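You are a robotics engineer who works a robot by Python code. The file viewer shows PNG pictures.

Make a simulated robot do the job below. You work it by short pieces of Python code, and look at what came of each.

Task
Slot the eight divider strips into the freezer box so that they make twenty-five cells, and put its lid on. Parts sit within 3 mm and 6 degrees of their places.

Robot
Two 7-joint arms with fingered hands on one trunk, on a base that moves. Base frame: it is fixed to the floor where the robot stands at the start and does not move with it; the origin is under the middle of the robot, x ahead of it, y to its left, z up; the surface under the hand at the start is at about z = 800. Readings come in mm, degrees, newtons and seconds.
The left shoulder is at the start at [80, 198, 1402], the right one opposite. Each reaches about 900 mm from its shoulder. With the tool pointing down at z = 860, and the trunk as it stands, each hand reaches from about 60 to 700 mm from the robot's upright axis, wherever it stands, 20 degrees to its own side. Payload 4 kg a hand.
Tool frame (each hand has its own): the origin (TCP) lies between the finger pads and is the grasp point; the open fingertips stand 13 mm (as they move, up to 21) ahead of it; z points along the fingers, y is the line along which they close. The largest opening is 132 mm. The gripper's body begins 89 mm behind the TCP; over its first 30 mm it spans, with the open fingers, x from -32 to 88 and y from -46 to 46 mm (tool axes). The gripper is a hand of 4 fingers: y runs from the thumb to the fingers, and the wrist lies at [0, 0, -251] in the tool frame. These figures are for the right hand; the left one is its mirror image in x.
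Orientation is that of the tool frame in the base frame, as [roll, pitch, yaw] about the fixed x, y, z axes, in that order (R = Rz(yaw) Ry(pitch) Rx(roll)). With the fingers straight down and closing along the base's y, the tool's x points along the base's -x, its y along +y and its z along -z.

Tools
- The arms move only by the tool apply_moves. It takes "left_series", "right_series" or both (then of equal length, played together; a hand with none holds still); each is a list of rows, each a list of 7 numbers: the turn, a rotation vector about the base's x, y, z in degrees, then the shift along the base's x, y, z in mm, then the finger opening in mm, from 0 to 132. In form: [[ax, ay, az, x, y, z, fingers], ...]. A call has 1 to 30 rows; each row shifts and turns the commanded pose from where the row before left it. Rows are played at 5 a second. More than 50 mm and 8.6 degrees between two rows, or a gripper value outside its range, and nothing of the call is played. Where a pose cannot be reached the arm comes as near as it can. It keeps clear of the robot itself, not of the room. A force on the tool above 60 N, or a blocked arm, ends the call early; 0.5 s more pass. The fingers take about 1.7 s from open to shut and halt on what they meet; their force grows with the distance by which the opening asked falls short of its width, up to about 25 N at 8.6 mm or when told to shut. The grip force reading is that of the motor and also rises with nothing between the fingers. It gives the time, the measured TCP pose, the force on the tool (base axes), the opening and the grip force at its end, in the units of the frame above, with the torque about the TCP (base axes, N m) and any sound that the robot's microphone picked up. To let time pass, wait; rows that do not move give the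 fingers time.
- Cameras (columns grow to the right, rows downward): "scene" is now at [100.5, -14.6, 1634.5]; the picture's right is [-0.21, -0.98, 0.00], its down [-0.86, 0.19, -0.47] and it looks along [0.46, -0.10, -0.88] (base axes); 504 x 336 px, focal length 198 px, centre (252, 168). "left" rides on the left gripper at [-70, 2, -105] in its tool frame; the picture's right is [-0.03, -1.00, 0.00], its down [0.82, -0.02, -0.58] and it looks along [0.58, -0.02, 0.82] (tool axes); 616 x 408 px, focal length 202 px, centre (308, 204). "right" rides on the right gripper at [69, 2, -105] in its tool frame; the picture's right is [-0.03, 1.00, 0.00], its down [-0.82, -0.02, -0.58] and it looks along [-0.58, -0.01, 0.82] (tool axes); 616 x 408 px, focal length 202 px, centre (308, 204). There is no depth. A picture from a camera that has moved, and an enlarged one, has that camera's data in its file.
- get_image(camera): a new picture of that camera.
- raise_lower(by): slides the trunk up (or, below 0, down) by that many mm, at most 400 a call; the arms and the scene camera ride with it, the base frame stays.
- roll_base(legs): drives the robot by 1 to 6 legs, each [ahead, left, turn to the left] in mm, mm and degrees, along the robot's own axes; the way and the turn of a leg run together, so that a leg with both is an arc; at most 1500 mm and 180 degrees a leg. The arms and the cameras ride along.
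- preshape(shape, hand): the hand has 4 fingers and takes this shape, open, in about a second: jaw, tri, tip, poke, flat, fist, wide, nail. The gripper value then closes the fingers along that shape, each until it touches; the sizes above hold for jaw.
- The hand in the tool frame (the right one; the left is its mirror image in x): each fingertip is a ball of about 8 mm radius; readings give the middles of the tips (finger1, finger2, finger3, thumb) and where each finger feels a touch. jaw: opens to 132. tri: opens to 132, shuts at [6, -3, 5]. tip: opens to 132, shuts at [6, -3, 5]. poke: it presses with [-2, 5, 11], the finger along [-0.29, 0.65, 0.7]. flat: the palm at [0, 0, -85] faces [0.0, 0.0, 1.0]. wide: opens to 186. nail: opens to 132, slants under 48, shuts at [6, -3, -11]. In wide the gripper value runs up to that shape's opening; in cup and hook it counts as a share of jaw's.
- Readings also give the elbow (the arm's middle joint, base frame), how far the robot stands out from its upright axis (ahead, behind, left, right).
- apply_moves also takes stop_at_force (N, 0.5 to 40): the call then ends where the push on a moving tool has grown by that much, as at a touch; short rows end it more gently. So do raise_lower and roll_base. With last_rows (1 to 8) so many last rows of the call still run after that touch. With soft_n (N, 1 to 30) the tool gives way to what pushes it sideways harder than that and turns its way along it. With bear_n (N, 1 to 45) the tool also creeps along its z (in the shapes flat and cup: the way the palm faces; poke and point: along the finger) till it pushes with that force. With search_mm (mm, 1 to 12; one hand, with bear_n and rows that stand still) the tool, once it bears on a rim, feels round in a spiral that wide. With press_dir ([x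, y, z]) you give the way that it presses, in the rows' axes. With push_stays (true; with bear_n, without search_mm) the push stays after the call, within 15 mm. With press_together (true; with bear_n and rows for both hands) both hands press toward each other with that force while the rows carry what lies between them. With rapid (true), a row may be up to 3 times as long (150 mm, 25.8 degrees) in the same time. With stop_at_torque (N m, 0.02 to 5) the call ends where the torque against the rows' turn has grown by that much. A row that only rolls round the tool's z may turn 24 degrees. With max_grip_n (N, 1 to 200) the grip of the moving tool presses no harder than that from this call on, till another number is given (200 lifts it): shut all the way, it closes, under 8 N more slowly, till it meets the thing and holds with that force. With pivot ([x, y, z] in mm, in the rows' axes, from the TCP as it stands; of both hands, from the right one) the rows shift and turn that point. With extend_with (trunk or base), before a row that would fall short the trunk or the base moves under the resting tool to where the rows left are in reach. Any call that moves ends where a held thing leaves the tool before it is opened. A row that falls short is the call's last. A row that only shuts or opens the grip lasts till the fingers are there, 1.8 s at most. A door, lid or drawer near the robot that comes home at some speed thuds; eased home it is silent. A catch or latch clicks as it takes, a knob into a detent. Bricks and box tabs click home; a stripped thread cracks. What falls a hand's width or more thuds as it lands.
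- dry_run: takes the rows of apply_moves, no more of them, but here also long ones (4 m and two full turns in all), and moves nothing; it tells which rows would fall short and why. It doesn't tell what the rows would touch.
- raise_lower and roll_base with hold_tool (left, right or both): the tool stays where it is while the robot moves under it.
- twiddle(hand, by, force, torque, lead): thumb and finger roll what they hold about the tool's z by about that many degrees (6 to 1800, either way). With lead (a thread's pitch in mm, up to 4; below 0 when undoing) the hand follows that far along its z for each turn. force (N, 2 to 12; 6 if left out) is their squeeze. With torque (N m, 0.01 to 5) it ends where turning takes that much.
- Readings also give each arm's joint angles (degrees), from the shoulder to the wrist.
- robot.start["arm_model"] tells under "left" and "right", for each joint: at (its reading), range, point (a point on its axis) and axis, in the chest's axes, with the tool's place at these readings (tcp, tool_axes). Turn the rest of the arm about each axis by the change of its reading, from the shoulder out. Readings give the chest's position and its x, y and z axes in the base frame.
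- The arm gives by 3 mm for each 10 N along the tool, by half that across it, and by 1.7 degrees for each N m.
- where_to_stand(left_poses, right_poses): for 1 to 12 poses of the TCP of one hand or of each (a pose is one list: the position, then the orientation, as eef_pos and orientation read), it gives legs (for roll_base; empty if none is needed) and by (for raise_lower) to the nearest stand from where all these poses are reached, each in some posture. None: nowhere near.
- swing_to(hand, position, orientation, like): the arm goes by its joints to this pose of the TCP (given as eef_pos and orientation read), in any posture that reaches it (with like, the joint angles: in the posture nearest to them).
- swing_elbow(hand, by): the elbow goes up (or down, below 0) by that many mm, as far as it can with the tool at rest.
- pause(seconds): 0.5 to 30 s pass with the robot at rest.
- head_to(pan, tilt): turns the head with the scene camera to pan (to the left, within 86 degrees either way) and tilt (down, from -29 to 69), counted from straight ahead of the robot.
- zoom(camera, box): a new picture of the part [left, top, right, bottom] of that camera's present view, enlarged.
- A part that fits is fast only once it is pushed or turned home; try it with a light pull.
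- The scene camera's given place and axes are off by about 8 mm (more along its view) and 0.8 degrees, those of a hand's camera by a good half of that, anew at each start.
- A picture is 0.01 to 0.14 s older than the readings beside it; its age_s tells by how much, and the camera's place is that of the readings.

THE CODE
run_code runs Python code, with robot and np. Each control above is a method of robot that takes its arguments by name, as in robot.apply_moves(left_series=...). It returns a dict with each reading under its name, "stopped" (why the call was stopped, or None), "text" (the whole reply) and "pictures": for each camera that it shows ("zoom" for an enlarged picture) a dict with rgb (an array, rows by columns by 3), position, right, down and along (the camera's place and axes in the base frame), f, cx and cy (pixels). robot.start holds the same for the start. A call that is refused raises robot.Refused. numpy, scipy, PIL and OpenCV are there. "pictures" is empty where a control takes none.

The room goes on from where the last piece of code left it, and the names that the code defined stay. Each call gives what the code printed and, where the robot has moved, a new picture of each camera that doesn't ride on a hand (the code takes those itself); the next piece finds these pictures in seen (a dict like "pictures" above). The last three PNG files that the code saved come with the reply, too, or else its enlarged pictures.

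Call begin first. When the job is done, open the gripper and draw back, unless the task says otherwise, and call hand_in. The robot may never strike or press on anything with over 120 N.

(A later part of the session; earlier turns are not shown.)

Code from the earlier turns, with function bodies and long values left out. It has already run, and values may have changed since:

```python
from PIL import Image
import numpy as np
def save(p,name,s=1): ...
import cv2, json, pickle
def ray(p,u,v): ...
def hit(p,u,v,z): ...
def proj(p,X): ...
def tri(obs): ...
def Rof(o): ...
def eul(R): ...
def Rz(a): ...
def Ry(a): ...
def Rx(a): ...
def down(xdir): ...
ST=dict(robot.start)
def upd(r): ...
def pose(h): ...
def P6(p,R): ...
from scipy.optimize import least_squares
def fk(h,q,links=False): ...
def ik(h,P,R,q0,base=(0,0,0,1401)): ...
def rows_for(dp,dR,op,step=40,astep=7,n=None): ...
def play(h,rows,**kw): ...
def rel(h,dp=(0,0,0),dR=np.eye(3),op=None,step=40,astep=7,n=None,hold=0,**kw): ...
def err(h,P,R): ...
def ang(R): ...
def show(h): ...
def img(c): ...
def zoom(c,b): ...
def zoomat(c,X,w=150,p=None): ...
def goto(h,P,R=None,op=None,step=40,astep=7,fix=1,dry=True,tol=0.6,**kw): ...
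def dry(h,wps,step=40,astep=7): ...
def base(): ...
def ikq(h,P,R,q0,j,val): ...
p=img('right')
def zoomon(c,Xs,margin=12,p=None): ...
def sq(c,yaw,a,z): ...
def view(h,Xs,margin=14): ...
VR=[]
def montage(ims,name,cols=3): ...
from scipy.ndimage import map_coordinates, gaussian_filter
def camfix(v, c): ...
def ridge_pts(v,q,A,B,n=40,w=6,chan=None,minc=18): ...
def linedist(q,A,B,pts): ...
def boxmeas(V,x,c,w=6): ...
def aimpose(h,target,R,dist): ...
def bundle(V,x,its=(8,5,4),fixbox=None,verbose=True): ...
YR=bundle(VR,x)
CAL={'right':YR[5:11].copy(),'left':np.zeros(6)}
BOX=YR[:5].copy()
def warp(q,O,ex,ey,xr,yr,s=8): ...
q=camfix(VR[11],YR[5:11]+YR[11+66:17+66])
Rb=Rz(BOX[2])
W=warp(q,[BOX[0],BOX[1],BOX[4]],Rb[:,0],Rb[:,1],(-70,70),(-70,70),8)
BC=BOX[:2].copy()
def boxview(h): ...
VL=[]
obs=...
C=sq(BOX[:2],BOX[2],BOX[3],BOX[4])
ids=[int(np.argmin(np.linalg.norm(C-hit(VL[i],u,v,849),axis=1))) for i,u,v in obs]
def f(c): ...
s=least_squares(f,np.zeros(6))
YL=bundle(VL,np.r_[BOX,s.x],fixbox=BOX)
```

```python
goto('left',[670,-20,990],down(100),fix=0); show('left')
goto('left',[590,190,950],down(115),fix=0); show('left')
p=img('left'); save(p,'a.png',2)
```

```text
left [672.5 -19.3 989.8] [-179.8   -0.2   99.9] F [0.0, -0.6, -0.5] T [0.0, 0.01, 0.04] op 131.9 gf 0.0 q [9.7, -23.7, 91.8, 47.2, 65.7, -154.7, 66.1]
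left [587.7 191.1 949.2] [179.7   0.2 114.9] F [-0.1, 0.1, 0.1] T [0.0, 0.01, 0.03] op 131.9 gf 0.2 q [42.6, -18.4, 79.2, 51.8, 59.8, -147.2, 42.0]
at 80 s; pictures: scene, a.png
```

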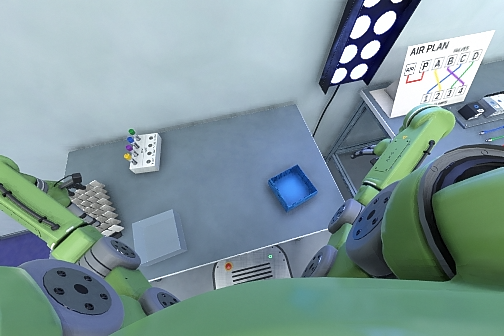

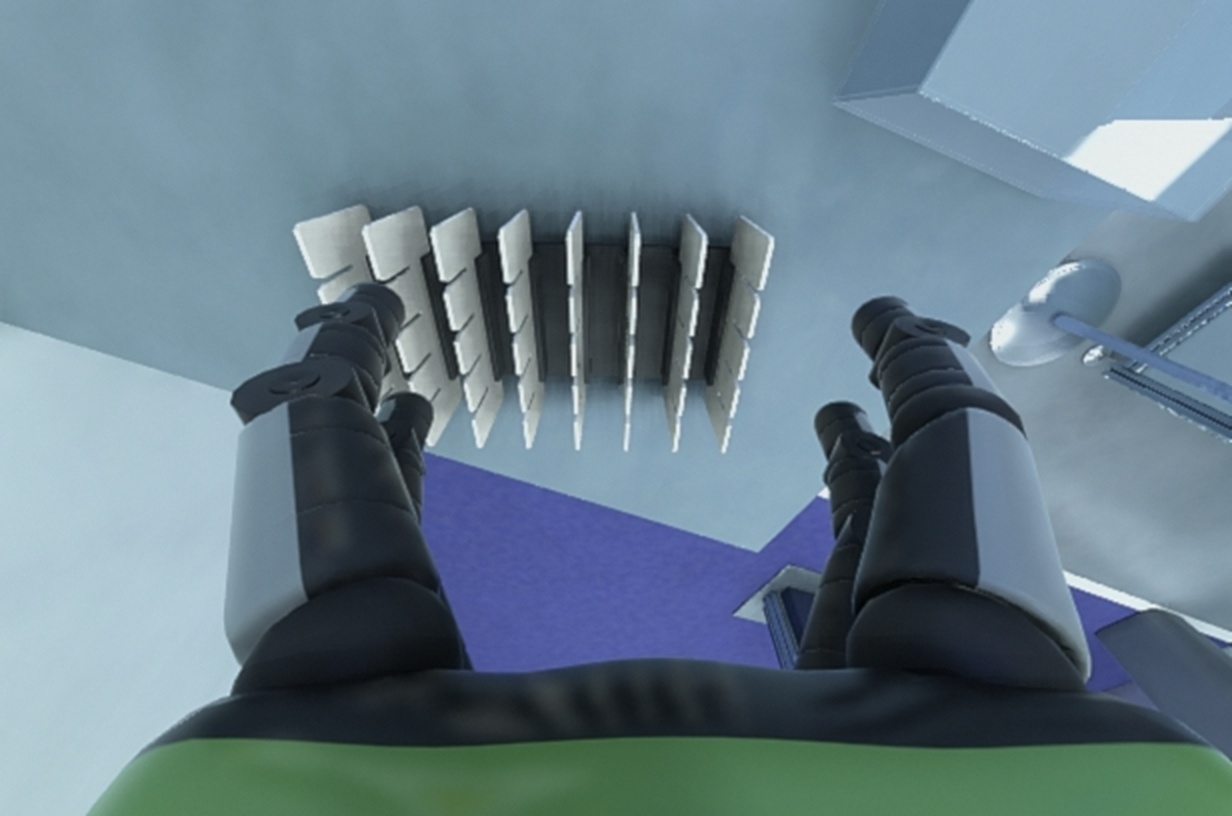

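```python
def cview(h,Xs,margin=8):
    p=camfix(dict(img(h),tool=pose(h)),CAL[h])
    z=dict(zoomon(h,Xs,margin,p)); z['tool']=pose(h); z['hand']=h; z['raw']=dict(z)
    return camfix(z,CAL[h])
RK=np.array([[490,255,850],[550,135,850],[490,255,800],[550,135,800],[600,300,850],[660,180,850]])
A1=cview('left',RK); save(A1,'a.png',2)
goto('left',[485,140,915],down(115),fix=0); show('left')
A2=cview('left',RK[:4],16); save(A2,'b.png',2)
goto('left',[530,205,915],down(115),fix=0); show('left')
A3=cview('left',RK,6); save(A3,'c.png',2)
```

```text
STOPPED: stopped in row 4 (left hand): the arm was blocked (arm near the robot's body); the commanded pose is now the measured one
left [528.5 159.7 926. ] [179.4   0.2 115. ] F [0.4, 0.8, -0.5] T [-0.01, 0.0, -0.03] op 131.9 gf 0.0 q [45.5, -37.3, 82.8, 66.3, 57.8, -144.5, 37.0]
left [530.5 204.9 916.9] [179.7  -0.2 114.8] F [0.4, 0.4, 0.3] T [-0.02, -0.02, 0.01] op 131.9 gf 0.1 q [49.8, -26.3, 76.8, 59.7, 55.4, -142.0, 30.5]
at 83 s; pictures: scene, a.png, b.png, c.png
```

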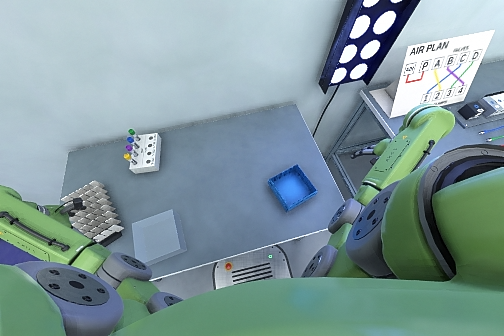

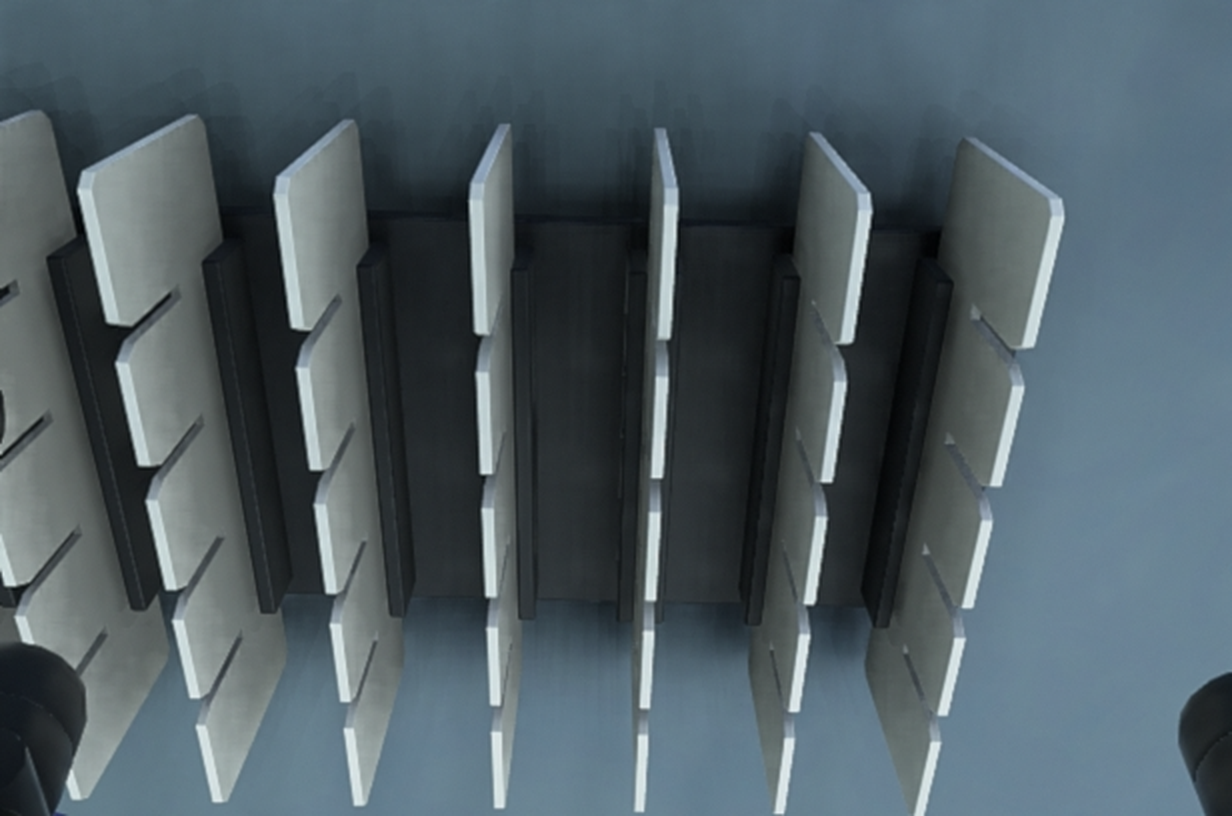

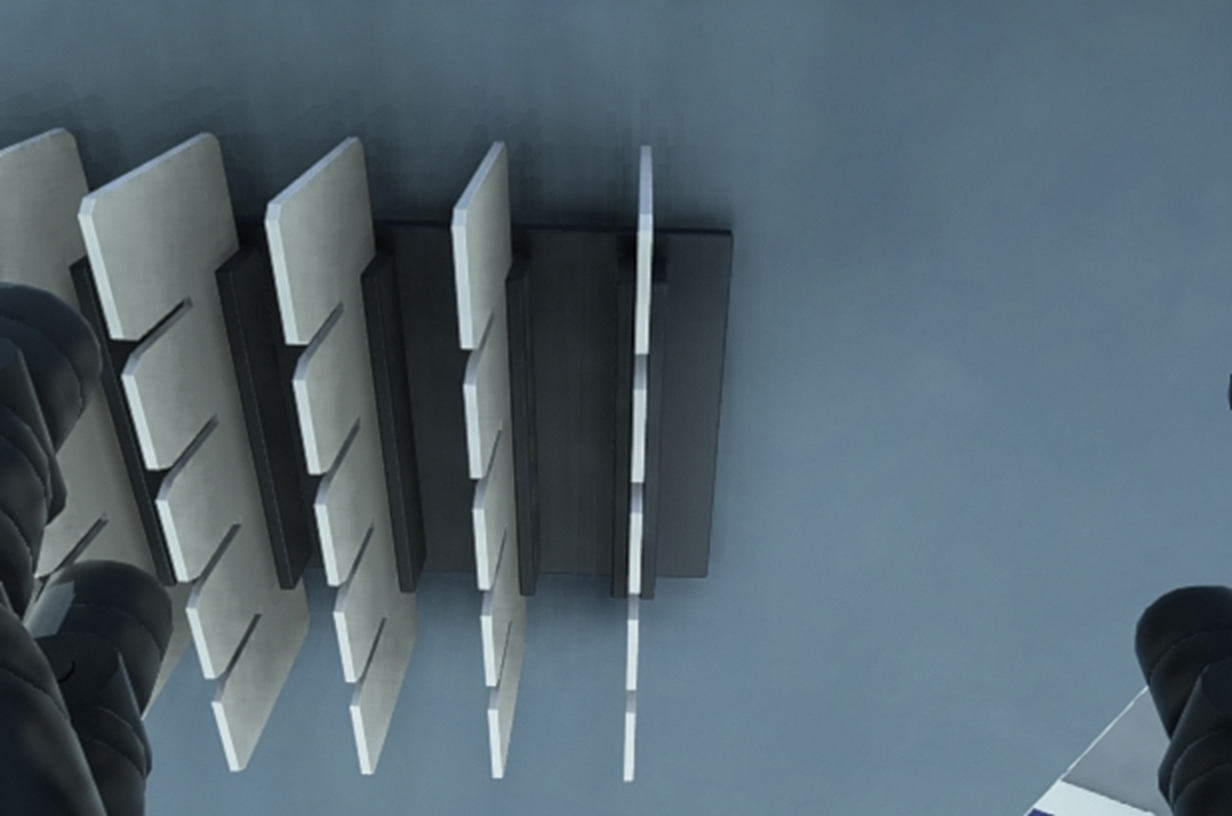

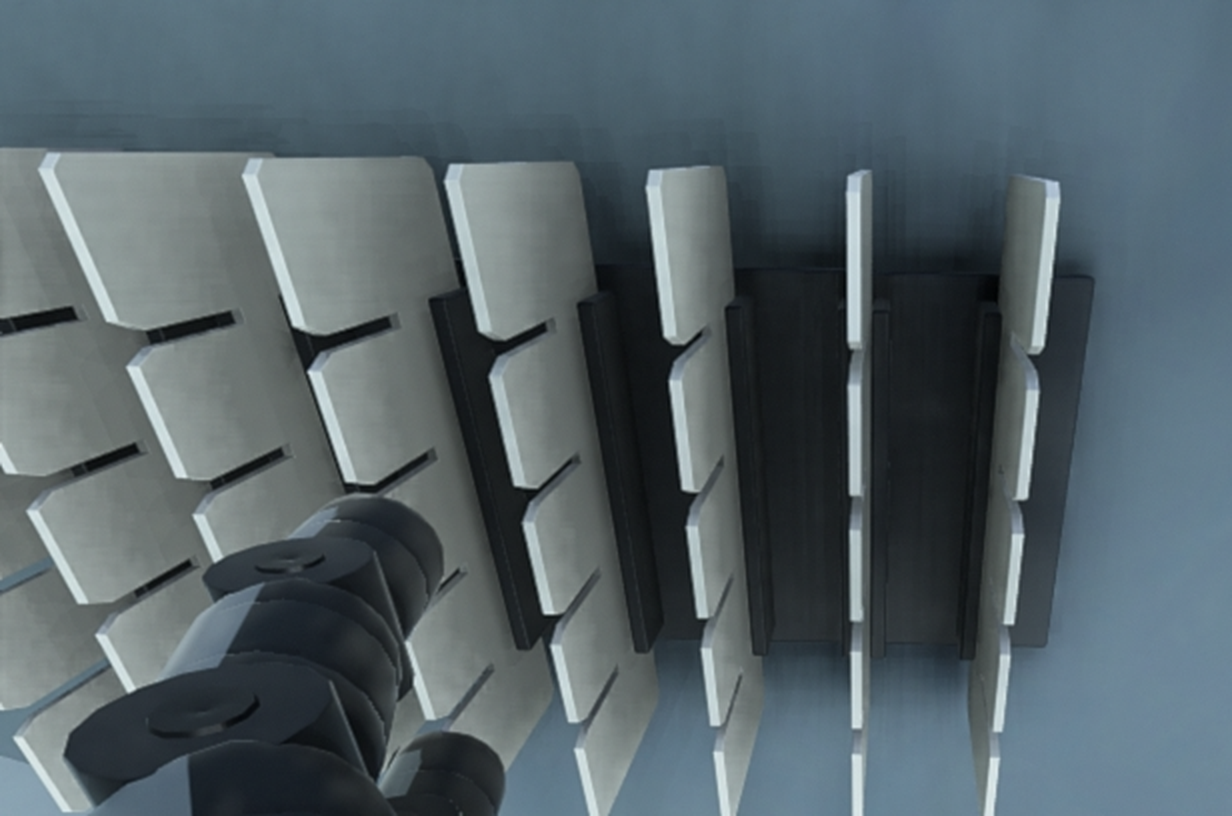

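```python
near={0:[(A1,1056,218),(A2,645,229),(A3,1051,196)],1:[(A1,864,211),(A2,459,226),(A3,854,191)],2:[(A1,671,203),(A2,273,221),(A3,654,186)],3:[(A1,476,198),(A2,87,217),(A3,453,181)],4:[(A1,281,194),(A3,252,176)],5:[(A1,86,190),(A3,47,172)]}
far={1:[(A1,779,812),(A2,497,776)],2:[(A1,640,810),(A2,367,772)],3:[(A1,499,806),(A2,237,769)]}
N={k:tri([(p,u/2,v/2) for p,u,v in o]) for k,o in near.items()}
F={k:tri([(p,u/2,v/2) for p,u,v in o]) for k,o in far.items()}
for k in N: print(k,N[k],[ (proj(p,N[k])[0]*2-[u,v]).round(1) for p,u,v in near[k]])
for k in F: d=F[k]-N[k]; print(k,F[k],np.linalg.norm(d),np.degrees(np.arctan2(d[1],d[0])),(F[k]+N[k])/2)
d=N[5]-N[0]; print(np.linalg.norm(d)/5,np.degrees(np.arctan2(d[1],d[0])))
ex=(F[3]-N[3]); ex[2]=0; ex/=np.linalg.norm(ex); nrm=np.cross([0,0,1],ex)
W1=warp(A2,(F[3]+N[3])/2+nrm*1,ex,[0,0,1],(-70,70),(-52,8),8)
W2=warp(A3,N[5]+(F[3]-N[3])/2+nrm*1,ex,[0,0,1],(-70,70),(-52,8),8)
Image.fromarray(np.vstack([W1,W2])).save('a.png')
```

```text
0 [539.49 142.69 869.53] [array([-2.2, -2.9]), array([-0.1,  4.5]), array([ 2.8, -2.2])]
1 [565.63 155.1  869.17] [array([-1.6, -0.7]), array([-0.1,  2.3]), array([ 1.9, -1.9])]
2 [592.05 167.54 868.48] [array([-1.9,  1.4]), array([-0.9,  0.9]), array([ 2.7, -2.5])]
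3 [618.63 180.27 867.87] [array([-1.3,  1.8]), array([-2.4, -0.2]), array([ 3.5, -1.6])]
4 [645.08 192.7  868.68] [array([-0.9,  2. ]), array([ 0.4, -2.1])]
5 [671.32 205.15 869.38] [array([-1. ,  2.7]), array([ 0.4, -2.8])]
1 [515.07 262.71 869.  ] 118.89869084140344 115.16777769289216 [540.35 208.9  869.08]
2 [541.06 275.92 868.03] 119.77355832646492 115.19812651754614 [566.55 221.73 868.25]
3 [567.43 289.9  866.34] 121.00741900304487 115.03362035493869 [593.03 235.09 867.1 ]
29.17469567576248 25.351270203621382
at 83 s; pictures: a.png
```

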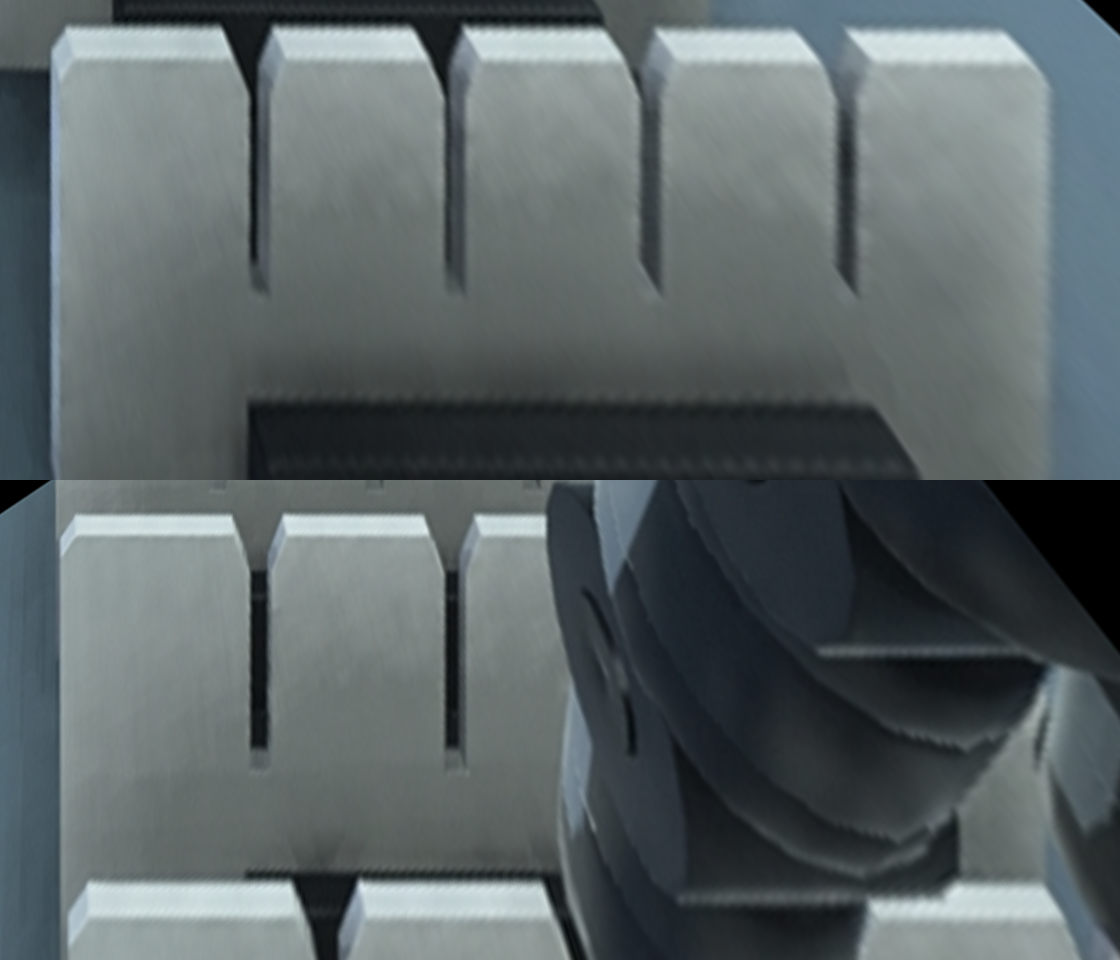

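```python
def u2(a): return np.array([np.cos(np.radians(a)),np.sin(np.radians(a)),0])
RA=115.15; S0=np.array([540.0,210.0,866])-29.5*u2(RA-90)
print(S0)
rel('left',op=16,hold=8)
goto('left',S0+[0,0,30],down(RA)); show('left'); print(ST['left_fingertips'])
p=img('left'); save(p,'a.png',2)
A4=cview('left',[S0+64*u2(RA),S0-64*u2(RA),S0-64*u2(RA)-[0,0,60]],12); save(A4,'b.png',2)
```

```text
[513.3  197.46 866.  ]
left [513.1 197.  897.1] [-179.9   -0.3  115.4] F [-0.2, 0.3, 0.0] T [0.03, 0.0, 0.02] op 16.4 gf 0.0 q [50.8, -29.9, 74.4, 63.9, 52.9, -138.8, 27.6]
[[-18.5, 15.8, 5.3], [18.1, 15.9, 4.8], [18.7, -16.7, 5.3], [-18.2, -16.3, 5.8]]
at 89 s; pictures: scene, a.png, b.png
```

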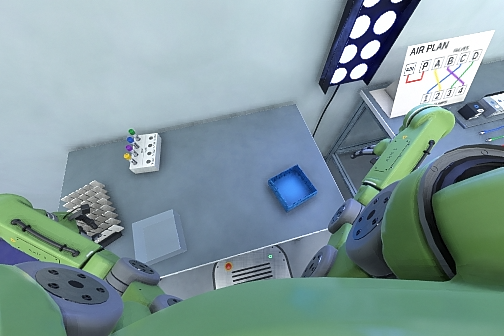

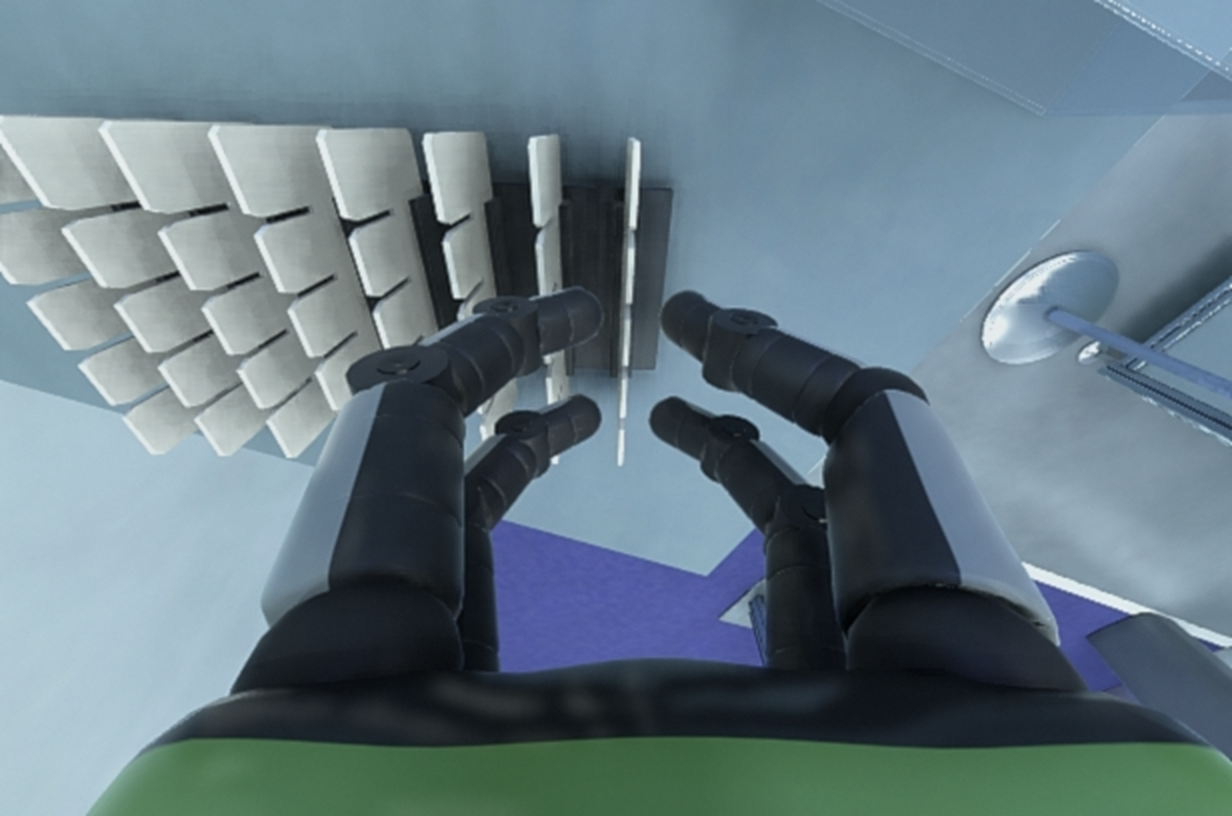

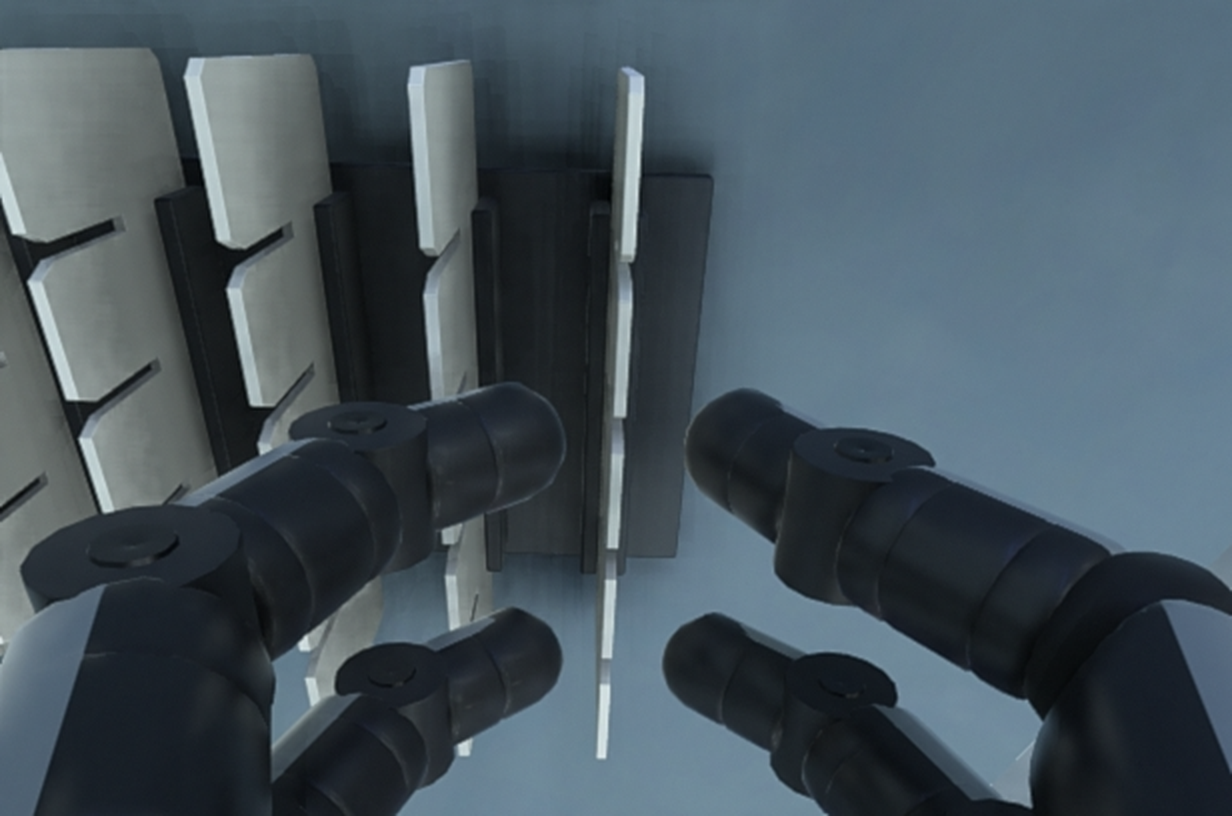

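```python
def toolray(q,u,v):
    P,R=q['tool']; o,d=ray(q,u,v); return R.T@(o-P),R.T@d
def pairpt(q,a,b,dx=36.5):
    o,d1=toolray(q,a[0]/2,a[1]/2); o,d2=toolray(q,b[0]/2,b[1]/2)
    t=np.linalg.lstsq(np.c_[-d1,d2],np.array([dx,0,0]),rcond=None)[0]; return o+t[0]*d1,o+t[1]*d2
print('distal L',pairpt(A4,(358,424),(390,671)))
print('distal R',pairpt(A4,(866,450),(843,687)))
print('tip L',pairpt(A4,(515,437),(517,654)))
print('tip R',pairpt(A4,(737,440),(710,660)))
def hitx(q,u,v,x):
    o,d=toolray(q,u,v); return o+d*(x-o[0])/d[0]
for u,v in [(133,545),(292,432),(425,415),(22,575)]: print(hitx(A4,u/2,v/2,-27))
P,R=A4['tool']
for X in ST['left_fingertips']: print(proj(A4,P+R@np.array(X))*2)
```

```text
distal L (array([-27.63,  32.01,  -8.86]), array([ 8.87, 32.17, -8.9 ]))
distal R (array([-25.1 , -29.39,  -6.34]), array([ 10.93, -33.34,  -7.52]))
tip L (array([-20.96,  14.74,   5.1 ]), array([15.53, 15.31,  5.05]))
tip R (array([-22.24, -15.1 ,   2.97]), array([ 14.25, -15.37,   2.93]))
[-27.    45.72 -37.97]
[-27.    39.44 -10.31]
[-27.    25.02  -3.66]
[-27.    52.58 -43.59]
[[507.77 453.26]]
[[513.48 667.65]]
[[713.52 673.43]]
[[739.09 460.11]]
at 89 s; pictures: none, as the robot has not moved
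```

```python
import matplotlib; matplotlib.use('Agg'); import matplotlib.pyplot as plt
ex=u2(RA); ey=u2(RA+90)
Ws=[warp(q,S0,ex,ey,(-70,70),(-8,8),8) for q in (A1,A2,A3,A4)]
Image.fromarray(np.vstack(Ws)).save('a.png')
fig,ax=plt.subplots(4,1,figsize=(14,9))
for W,a in zip(Ws,ax):
    g=W.astype(float).mean(2); j=np.argmax(gaussian_filter(g.mean(1),4)); 
    xs=np.arange(W.shape[1])/8-70+1/16
    a.plot(xs,W[j-3:j+4].astype(float).mean(0)); a.set_title('y=%.2f'%(8-(j+.5)/8)); a.set_xticks(np.arange(-70,71,5)); a.grid()
plt.tight_layout(); plt.savefig('b.png'); plt.close()
```

```text
Traceback (most recent call last):
  File "code30", line 2, in <module>
    import matplotlib; matplotlib.use('Agg'); import matplotlib.pyplot as plt
    ^^^^^^^^^^^^^^^^^
ModuleNotFoundError: No module named 'matplotlib'
at 89 s; pictures: none, as the robot has not moved
```

```python
ex=u2(RA); ey=u2(RA+90)
def profimg(W,j):
    pr=W[j-3:j+4].astype(float).mean(0); I=np.full((256,W.shape[1],3),255,'uint8')
    for x in range(0,W.shape[1],40): cv2.line(I,(x,0),(x,255),(220,220,220),1)
    for c,col in enumerate([(255,0,0),(0,160,0),(0,0,255)]):
        cv2.polylines(I,[np.c_[np.arange(len(pr)),255-pr[:,c]].astype('int32')],False,col,1)
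    return I
out=[]
for q in (A1,A2,A3,A4):
    W=warp(q,S0,ex,ey,(-70,70),(-8,8),8); g=W.astype(float).mean(2); j=np.argmax(gaussian_filter(g.mean(1),4)); print(8-(j+.5)/8)
    out+=[W,profimg(W,j)[:170]]
Image.fromarray(np.vstack(out)).save('a.png')
```

```text
1.5625
-0.3125
0.0625
0.8125
at 89 s; pictures: a.png
```

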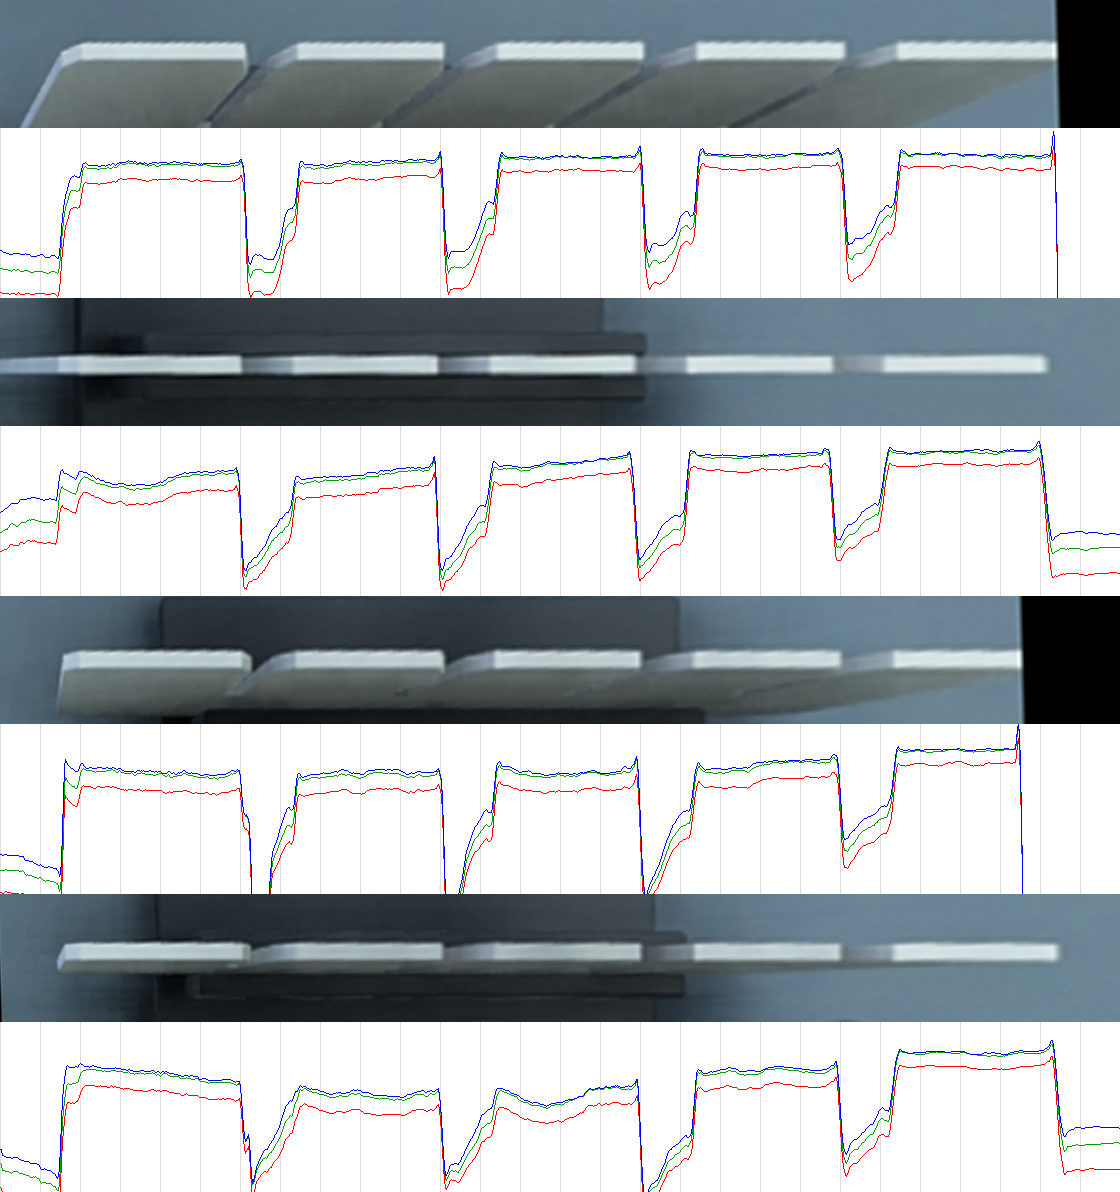

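```python
FALL=[-15.75,9.25,34.25,61.05]; RISE=[-34.25,-9.25,15.75,40.75]
def fit_top(q,O,R,its=2,tilt=False,dbg=False,skip=()):
    # strip frame: origin mid top edge, x along (away from camera), z up (out of the top edge)
    O=np.array(O,float); R=R.copy()
    for it in range(its):
        sw=6 if it==0 else 3
        W=warp(q,O,R[:,0],R[:,1],(-70,70),(-8,8),8); g=W.astype(float)[...,0]
        ys=8-(np.arange(g.shape[0])+.5)/8; xs=np.arange(g.shape[1])/8-70+1/16
        cy=[];cx=[]
        for xc in(-50,-25,0,25,50):
            if xc in skip: continue
            pr=g[:,abs(xs-xc)<4].mean(1); box=np.convolve(pr,np.ones(16)/16,'same')
            sc=box-.5*(np.roll(box,16)+np.roll(box,-16))*0.3; sc[abs(ys)>sw]=-1e9; j=np.argmax(sc)
            d=np.gradient(gaussian_filter(pr,1)); a=j-14+np.argmax(d[j-14:j-2]); b=j+2+np.argmin(d[j+2:j+15])
            cy.append((ys[a]+ys[b])/2); cx.append(xc)
        k=np.polyfit(cx,cy,1); resy=np.array(cy)-np.polyval(k,cx)
        O=O+R[:,1]*k[1]; R=R@Rz(np.degrees(k[0]))
        W=warp(q,O,R[:,0],R[:,1],(-70,70),(-8,8),8); pr=W.astype(float)[60:68,:,0].mean(0); d=np.gradient(gaussian_filter(pr,2))
        ob=[]
        for lst,sg in((FALL,-1),(RISE,1)):
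            for x0 in lst:
                if sg==1 and it==0: continue
                m=np.where(abs(xs-x0)<(7 if it==0 else 1.2))[0]; j=m[np.argmax(sg*d[m])]
                ob.append((x0,xs[j]))
        ob=np.array(ob); c=R.T@(np.array(q['position'])-O)
        def f(p):
            X=ob[:,0]+p[0]; Zz=p[1]+np.radians(p[2])*ob[:,0]
            return np.r_[(c[0]+(X-c[0])*c[2]/(c[2]-Zz)-ob[:,1])/.15,p[2]/(1 if tilt else .01)]
        s=least_squares(f,[0,0,0],loss='soft_l1'); p=s.x
        dz=p[1]; O=O+R@np.array([p[0],c[1]*dz/c[2],dz]); R=R@Ry(-p[2])
    if dbg: print('res',(s.fun*.15).round(2),resy.round(2))
    return O,R
for q in (A2,A4):
    O,R=fit_top(q,S0,Rz(RA),3,dbg=True); print(O,eul(R))
S0f=O.copy(); RAf=eul(R)[2]
rel('left',op=8,hold=3)
goto('left',S0f+[0,0,18],down(RAf),fix=2,tol=.4); show('left')
A5=cview('left',[S0+64*u2(RA),S0-64*u2(RA)],12); save(A5,'a.png',2)
O,R=fit_top(A5,S0f,Rz(RAf),3,dbg=True); print(O,eul(R)); P,Rt=pose('left'); print(Rt.T@(O-P)); print(ST['left_fingertips'])
```

```text
res [ 0.05  0.05  0.05 -0.15 -0.07 -0.07  0.05  0.05  0.  ] [ 0.02 -0.01 -0.05  0.04  0.  ]
[512.88 199.06 863.92] [  0.    -0.   115.16]
res [-0.02  0.14  0.18 -0.23 -0.04 -0.01 -0.1   0.06  0.  ] [0. 0. 0. 0. 0.]
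[512.1  198.11 865.8 ] [  0.    -0.   115.08]
left [511.9 198.  883.5] [-179.6    0.   115.3] F [0.1, 0.3, 0.3] T [0.01, -0.01, 0.01] op 8.0 gf 0.0 q [51.2, -29.4, 73.3, 62.0, 50.3, -135.1, 24.6]
res [ 0.06  0.06  0.05 -0.03 -0.06 -0.06  0.06 -0.08  0.  ] [ 0.01  0.   -0.01 -0.02  0.02]
[513.03 197.38 865.72] [ -0.    -0.   115.08]
[-1.04  0.88 17.77]
[[-18.1, 11.9, 4.6], [17.5, 12.3, 4.9], [18.9, -11.8, 4.7], [-17.6, -12.2, 5.4]]
at 92 s; pictures: scene, a.png
```

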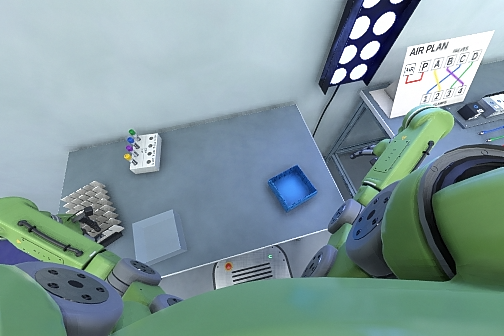

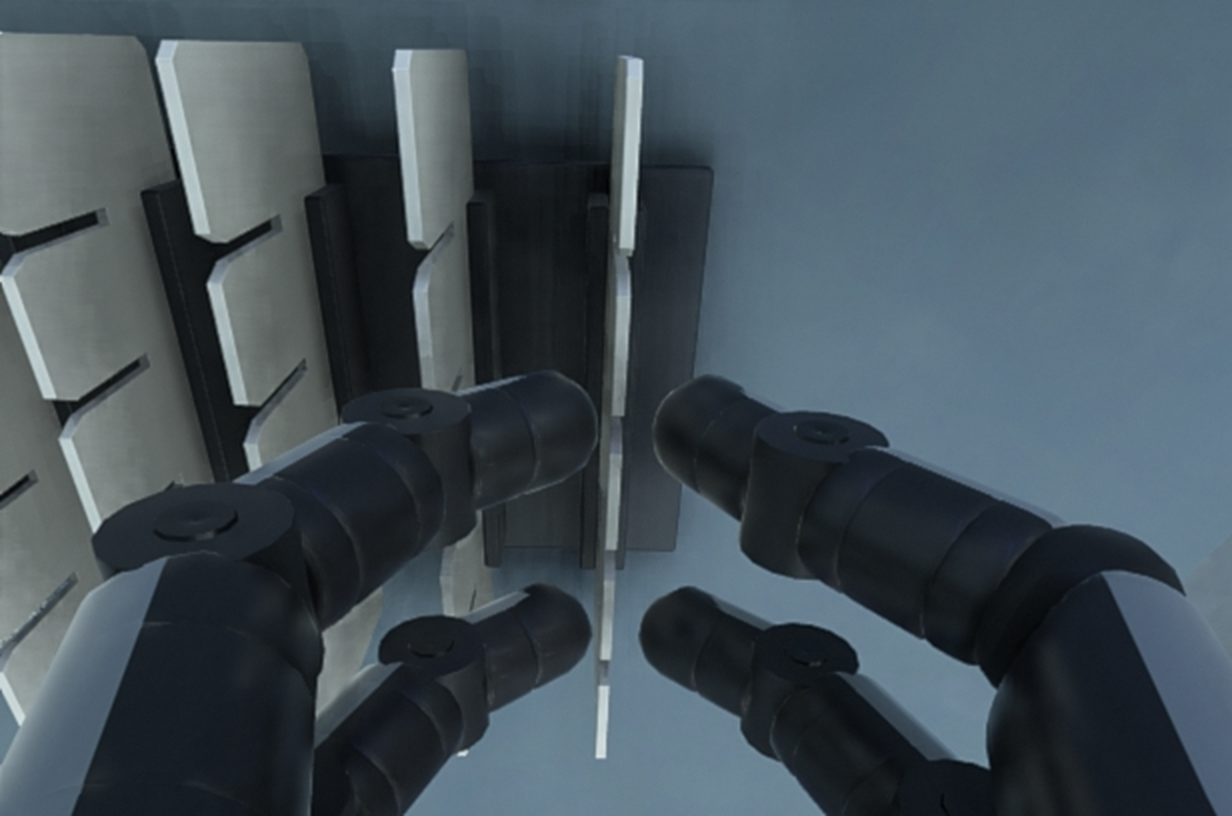

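```python
P,Rt=pose('left')
rel('left',Rt@np.array([-1,0.6,8]),n=2,hold=2); show('left')
r=rel('left',[0,0,-11],n=22,stop_at_force=2.0); print(r['text'])
A6=cview('left',[S0+64*u2(RA),S0-64*u2(RA)],12); save(A6,'a.png',2)
O,R=fit_top(A6,S0f,Rz(RAf),3,dbg=True); print(O,eul(R)); P,Rt=pose('left'); print(Rt.T@(O-P))
```

```text
left [513.6 197.2 876.8] [-179.6    0.   115.3] F [0.1, -0.7, 0.6] T [0.01, 0.03, 0.0] op 8.0 gf 0.0 q [50.9, -28.9, 71.9, 62.1, 49.3, -133.6, 23.9]
time: 97.5
left_eef_pos: [513.0, 196.8, 866.0]
left_orientation: [-179.6, 0.0, 115.3]
left_wrist_force: [0.0, 0.3, 0.6]
left_ft_torque: [0.01, -0.01, -0.02]
left_opening: 8.0
left_finger_force: 0.1
left_shape: jaw
left_fingertips: [[-18.1, 11.9, 4.6], [17.5, 12.3, 4.9], [18.9, -11.8, 4.7], [-17.6, -12.2, 5.4]]
left_joint angles: [50.9, -28.5, 70.0, 62.4, 47.8, -131.3, 22.4]
left_elbow: [327.5, -41.0, 1078.9]
right_eef_pos: [520.8, -779.4, 922.6]
right_orientation: [-179.8, -0.2, 107.1]
right_wrist_force: [0.4, -0.6, 0.3]
right_ft_torque: [0.01, -0.02, 0.0]
right_opening: 132.0
right_finger_force: 0.0
right_shape: jaw
right_fingertips: [[17.5, 74.0, 4.2], [-17.5, 74.4, 4.9], [-18.3, -73.8, 5.4], [18.0, -73.5, 4.2]]
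right_joint angles: [51.7, -21.9, 70.8, 63.9, 119.1, 148.8, 50.3]
right_elbow: [339.3, -544.9, 1092.9]
left joints allow a turn about the tool's z of: [220.0, -160.0]
trunk travel left (down, up): [-738.0, 102.0]
robot x, y, heading: [204.3, -282.5, -0.2]
stands out: [404.0, 275.0, 531.0, 553.0]
chest position: [205.1, -281.1, 1328.4]
chest axes: [[1.0, -0.0018, -0.0011], [0.0018, 1.0, 0.0001], [0.0011, -0.0001, 1.0]]
head pan, tilt: [-12.2, 62.1]
stops so far: 4
res [-0.05  0.07  0.2  -0.13  0.07 -0.18 -0.05  0.07  0.  ] [0. 0. 0. 0. 0.]
[512.35 197.29 864.32] [  0.    -0.   115.11]
[ 0.72 -0.37  1.68]
at 98 s; pictures: scene, a.png
```

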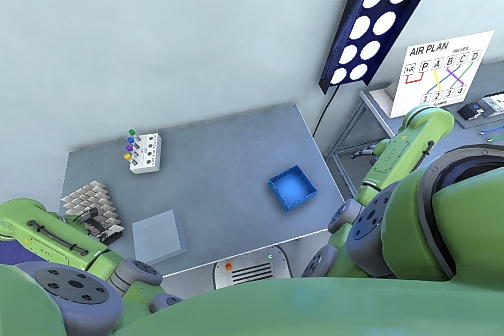

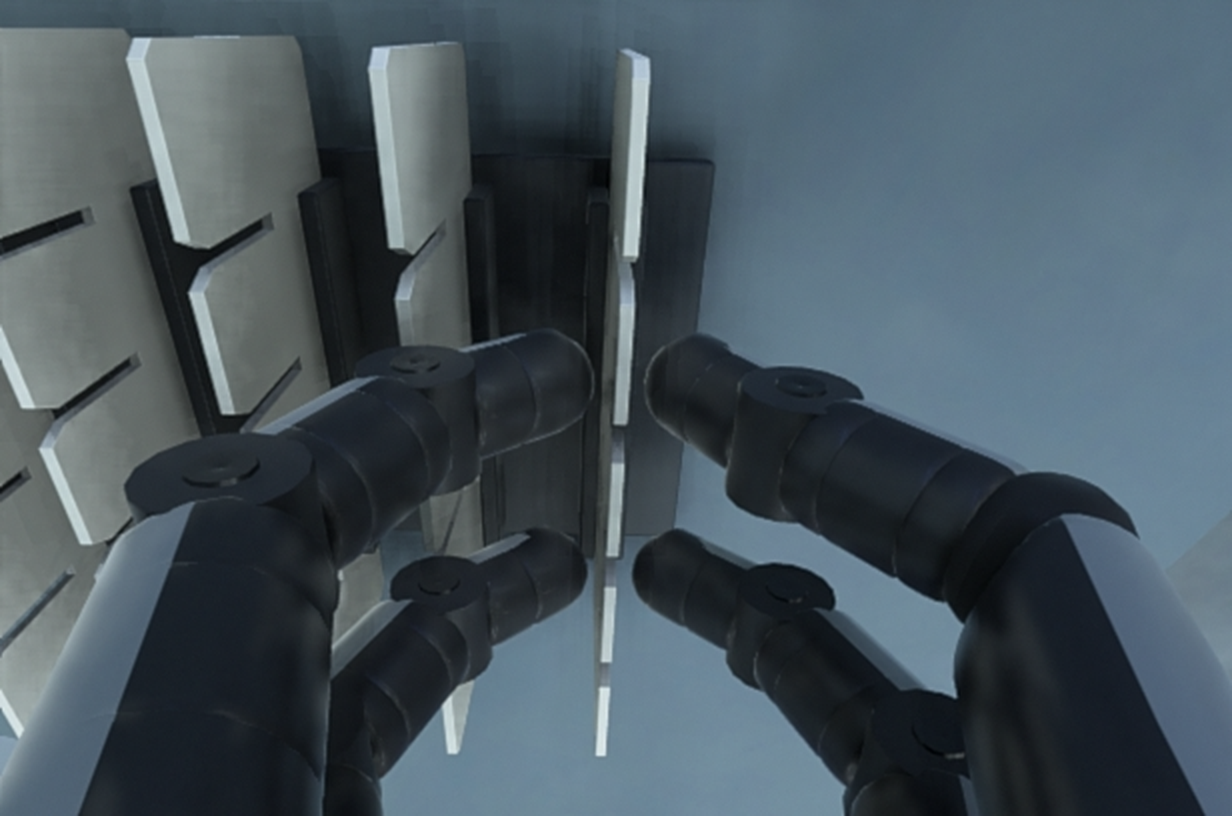

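```python
r=rel('left',[0,0,-4],n=16,stop_at_force=2.0); show('left'); print([l for l in r['text'].split('\n') if 'touch' in l or 'feel' in l])
A6=cview('left',[S0+64*u2(RA),S0-64*u2(RA)],12); save(A6,'a.png',2)
O,R=fit_top(A6,S0f,Rz(RAf),3,dbg=True); print(O,eul(R)); P,Rt=pose('left'); print(Rt.T@(O-P))
```

```text
STOPPED: stopped in row 6 (left hand): the force on the tool changed by as much as was asked; the commanded pose now lies on the row's line, as far along as the tool got
left [512.3 198.2 865.2] [-179.7    0.1  115.3] F [0.2, 0.2, 1.1] T [0.01, 0.01, -0.01] op 8.0 gf 0.0 q [51.0, -28.3, 69.8, 62.3, 47.7, -131.1, 22.2]
['left_touch: [[-17.6, 31.2, -0.5], [17.3, 30.8, -1.2], -, -]']
res [-0.05  0.07  0.2  -0.13  0.07 -0.18 -0.05  0.07  0.  ] [ 0.    0.01  0.01 -0.04  0.03]
[513.29 197.97 865.16] [  0.    -0.   115.15]
[-0.63  0.8   0.04]
at 99 s; pictures: scene, a.png
```

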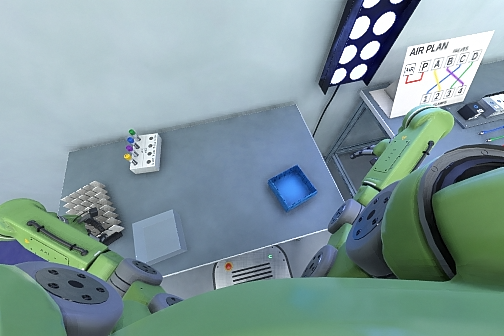

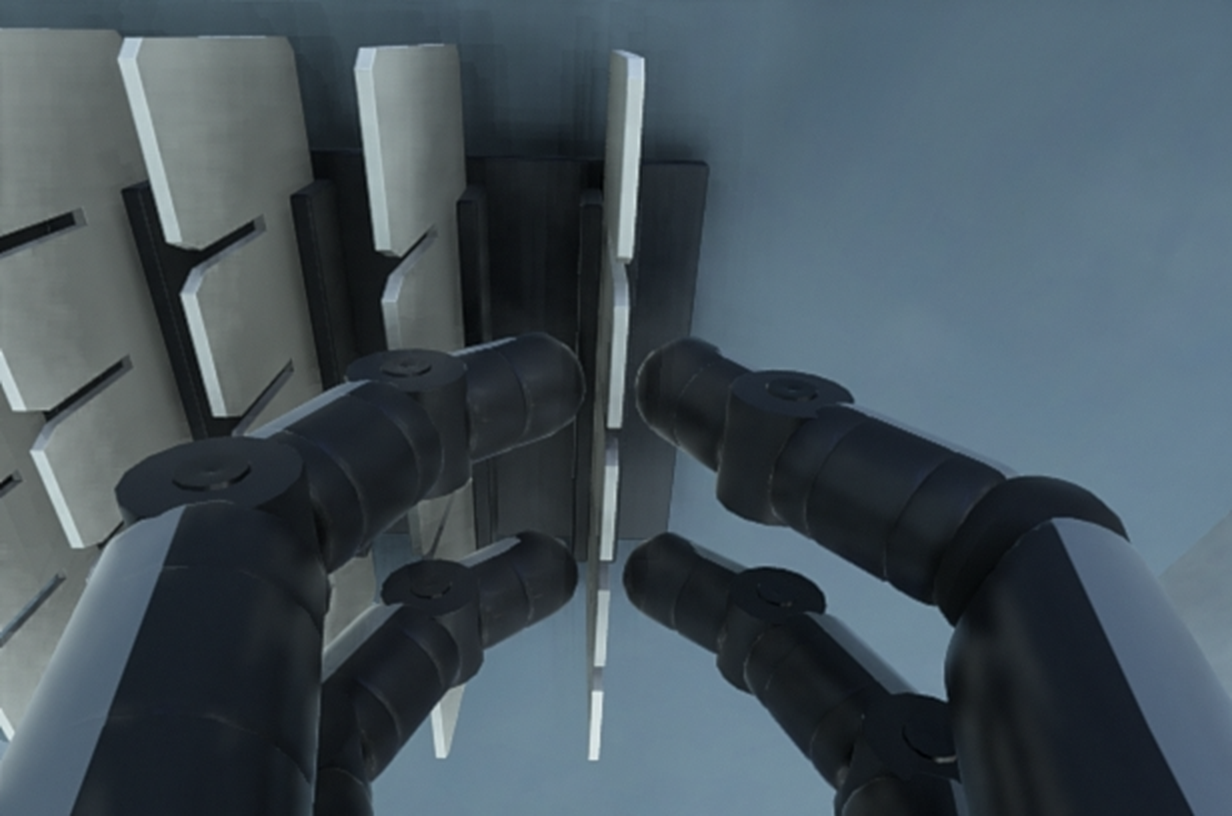

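```python
def touch(r): return [l for l in r['text'].split('\n') if 'touch' in l]
rel('left',[0,0,0.5],n=1)
r=rel('left',op=0,hold=4,max_grip_n=18); show('left'); print(touch(r),ST['left_fingertips'])
r=rel('left',[0,0,24],n=12,stop_at_force=8); show('left'); print(touch(r))
r=rel('left',[0,0,56],n=4,hold=2); show('left'); print(touch(r))
def nominal(h,z=0):
    P,Rt=pose(h); s=1 if h=='left' else -1
    return P+Rt@np.array([0,0,z]), Rt@np.diag([s,-s,-1.])
def inhand(h,z=0,tilt=False,name='a.png'):
    O,R=nominal(h,z); q=cview(h,[O+66*R[:,0],O-66*R[:,0],O-66*R[:,0]-60*R[:,2]],14); save(q,name,2)
    O2,R2=fit_top(q,O,R,3,tilt=tilt,dbg=True); O0,R0=nominal(h,0)
    print('in hand',R0.T@(O2-O0),eul(R0.T@R2)); return q,R0.T@(O2-O0),R0.T@R2
q,o,Rr=inhand('left'); q,o,Rr=inhand('left',tilt=True)
```

```text
left [512.3 198.4 865.7] [-179.7    0.1  115.4] F [-0.5, -0.2, 0.5] T [-0.02, 0.0, -0.01] op 0.1 gf 17.8 q [51.0, -28.3, 69.9, 62.2, 47.8, -131.3, 22.3]
['left_touch: [[-18.1, 0.1, 4.2], [18.3, 0.9, 4.6], [17.5, -1.0, 4.2], [-18.0, -0.9, 3.5]]'] [[-18.5, 6.2, 4.6], [17.7, 6.3, 3.5], [18.4, -6.1, 4.0], [-18.2, -6.0, 3.7]]
left [513.1 197.5 890. ] [-179.7    0.1  115.4] F [-1.1, 0.8, 0.5] T [0.0, 0.0, -0.01] op 0.2 gf 18.0 q [51.0, -29.9, 74.9, 61.4, 50.8, -135.8, 25.3]
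['left_touch: [[-17.7, 1.9, 3.5], [18.3, 0.9, 4.5], [18.8, -1.2, 3.8], [-17.8, 0.9, 3.8]]']
left [513.9 198.7 946.1] [-179.7    0.1  115.4] F [0.2, 0.0, -0.5] T [0.01, 0.0, 0.02] op 0.2 gf 17.8 q [51.1, -32.9, 87.0, 56.6, 57.2, -144.4, 31.6]
['left_touch: [[-18.2, 2.8, 3.6], [18.4, 0.9, 3.6], [18.2, -1.3, 3.9], [-17.9, -0.1, 3.5]]']
res [-1.29  0.07  0.3  -0.16  1.   -0.14 -0.15  0.2  -0.  ] [-0.21  0.19  0.1   0.07 -0.15]
in hand [ 0.31  1.51 -2.46] [-0.   -0.    0.69]
res [-1.2   0.01  0.1   0.01  0.06  0.44 -0.54 -0.   -0.19] [-0.02  0.    0.03  0.05 -0.05]
in hand [ 4.7   1.96 -9.44] [ 0.03 -3.18  0.3 ]
at 105 s; pictures: scene, a.png
```

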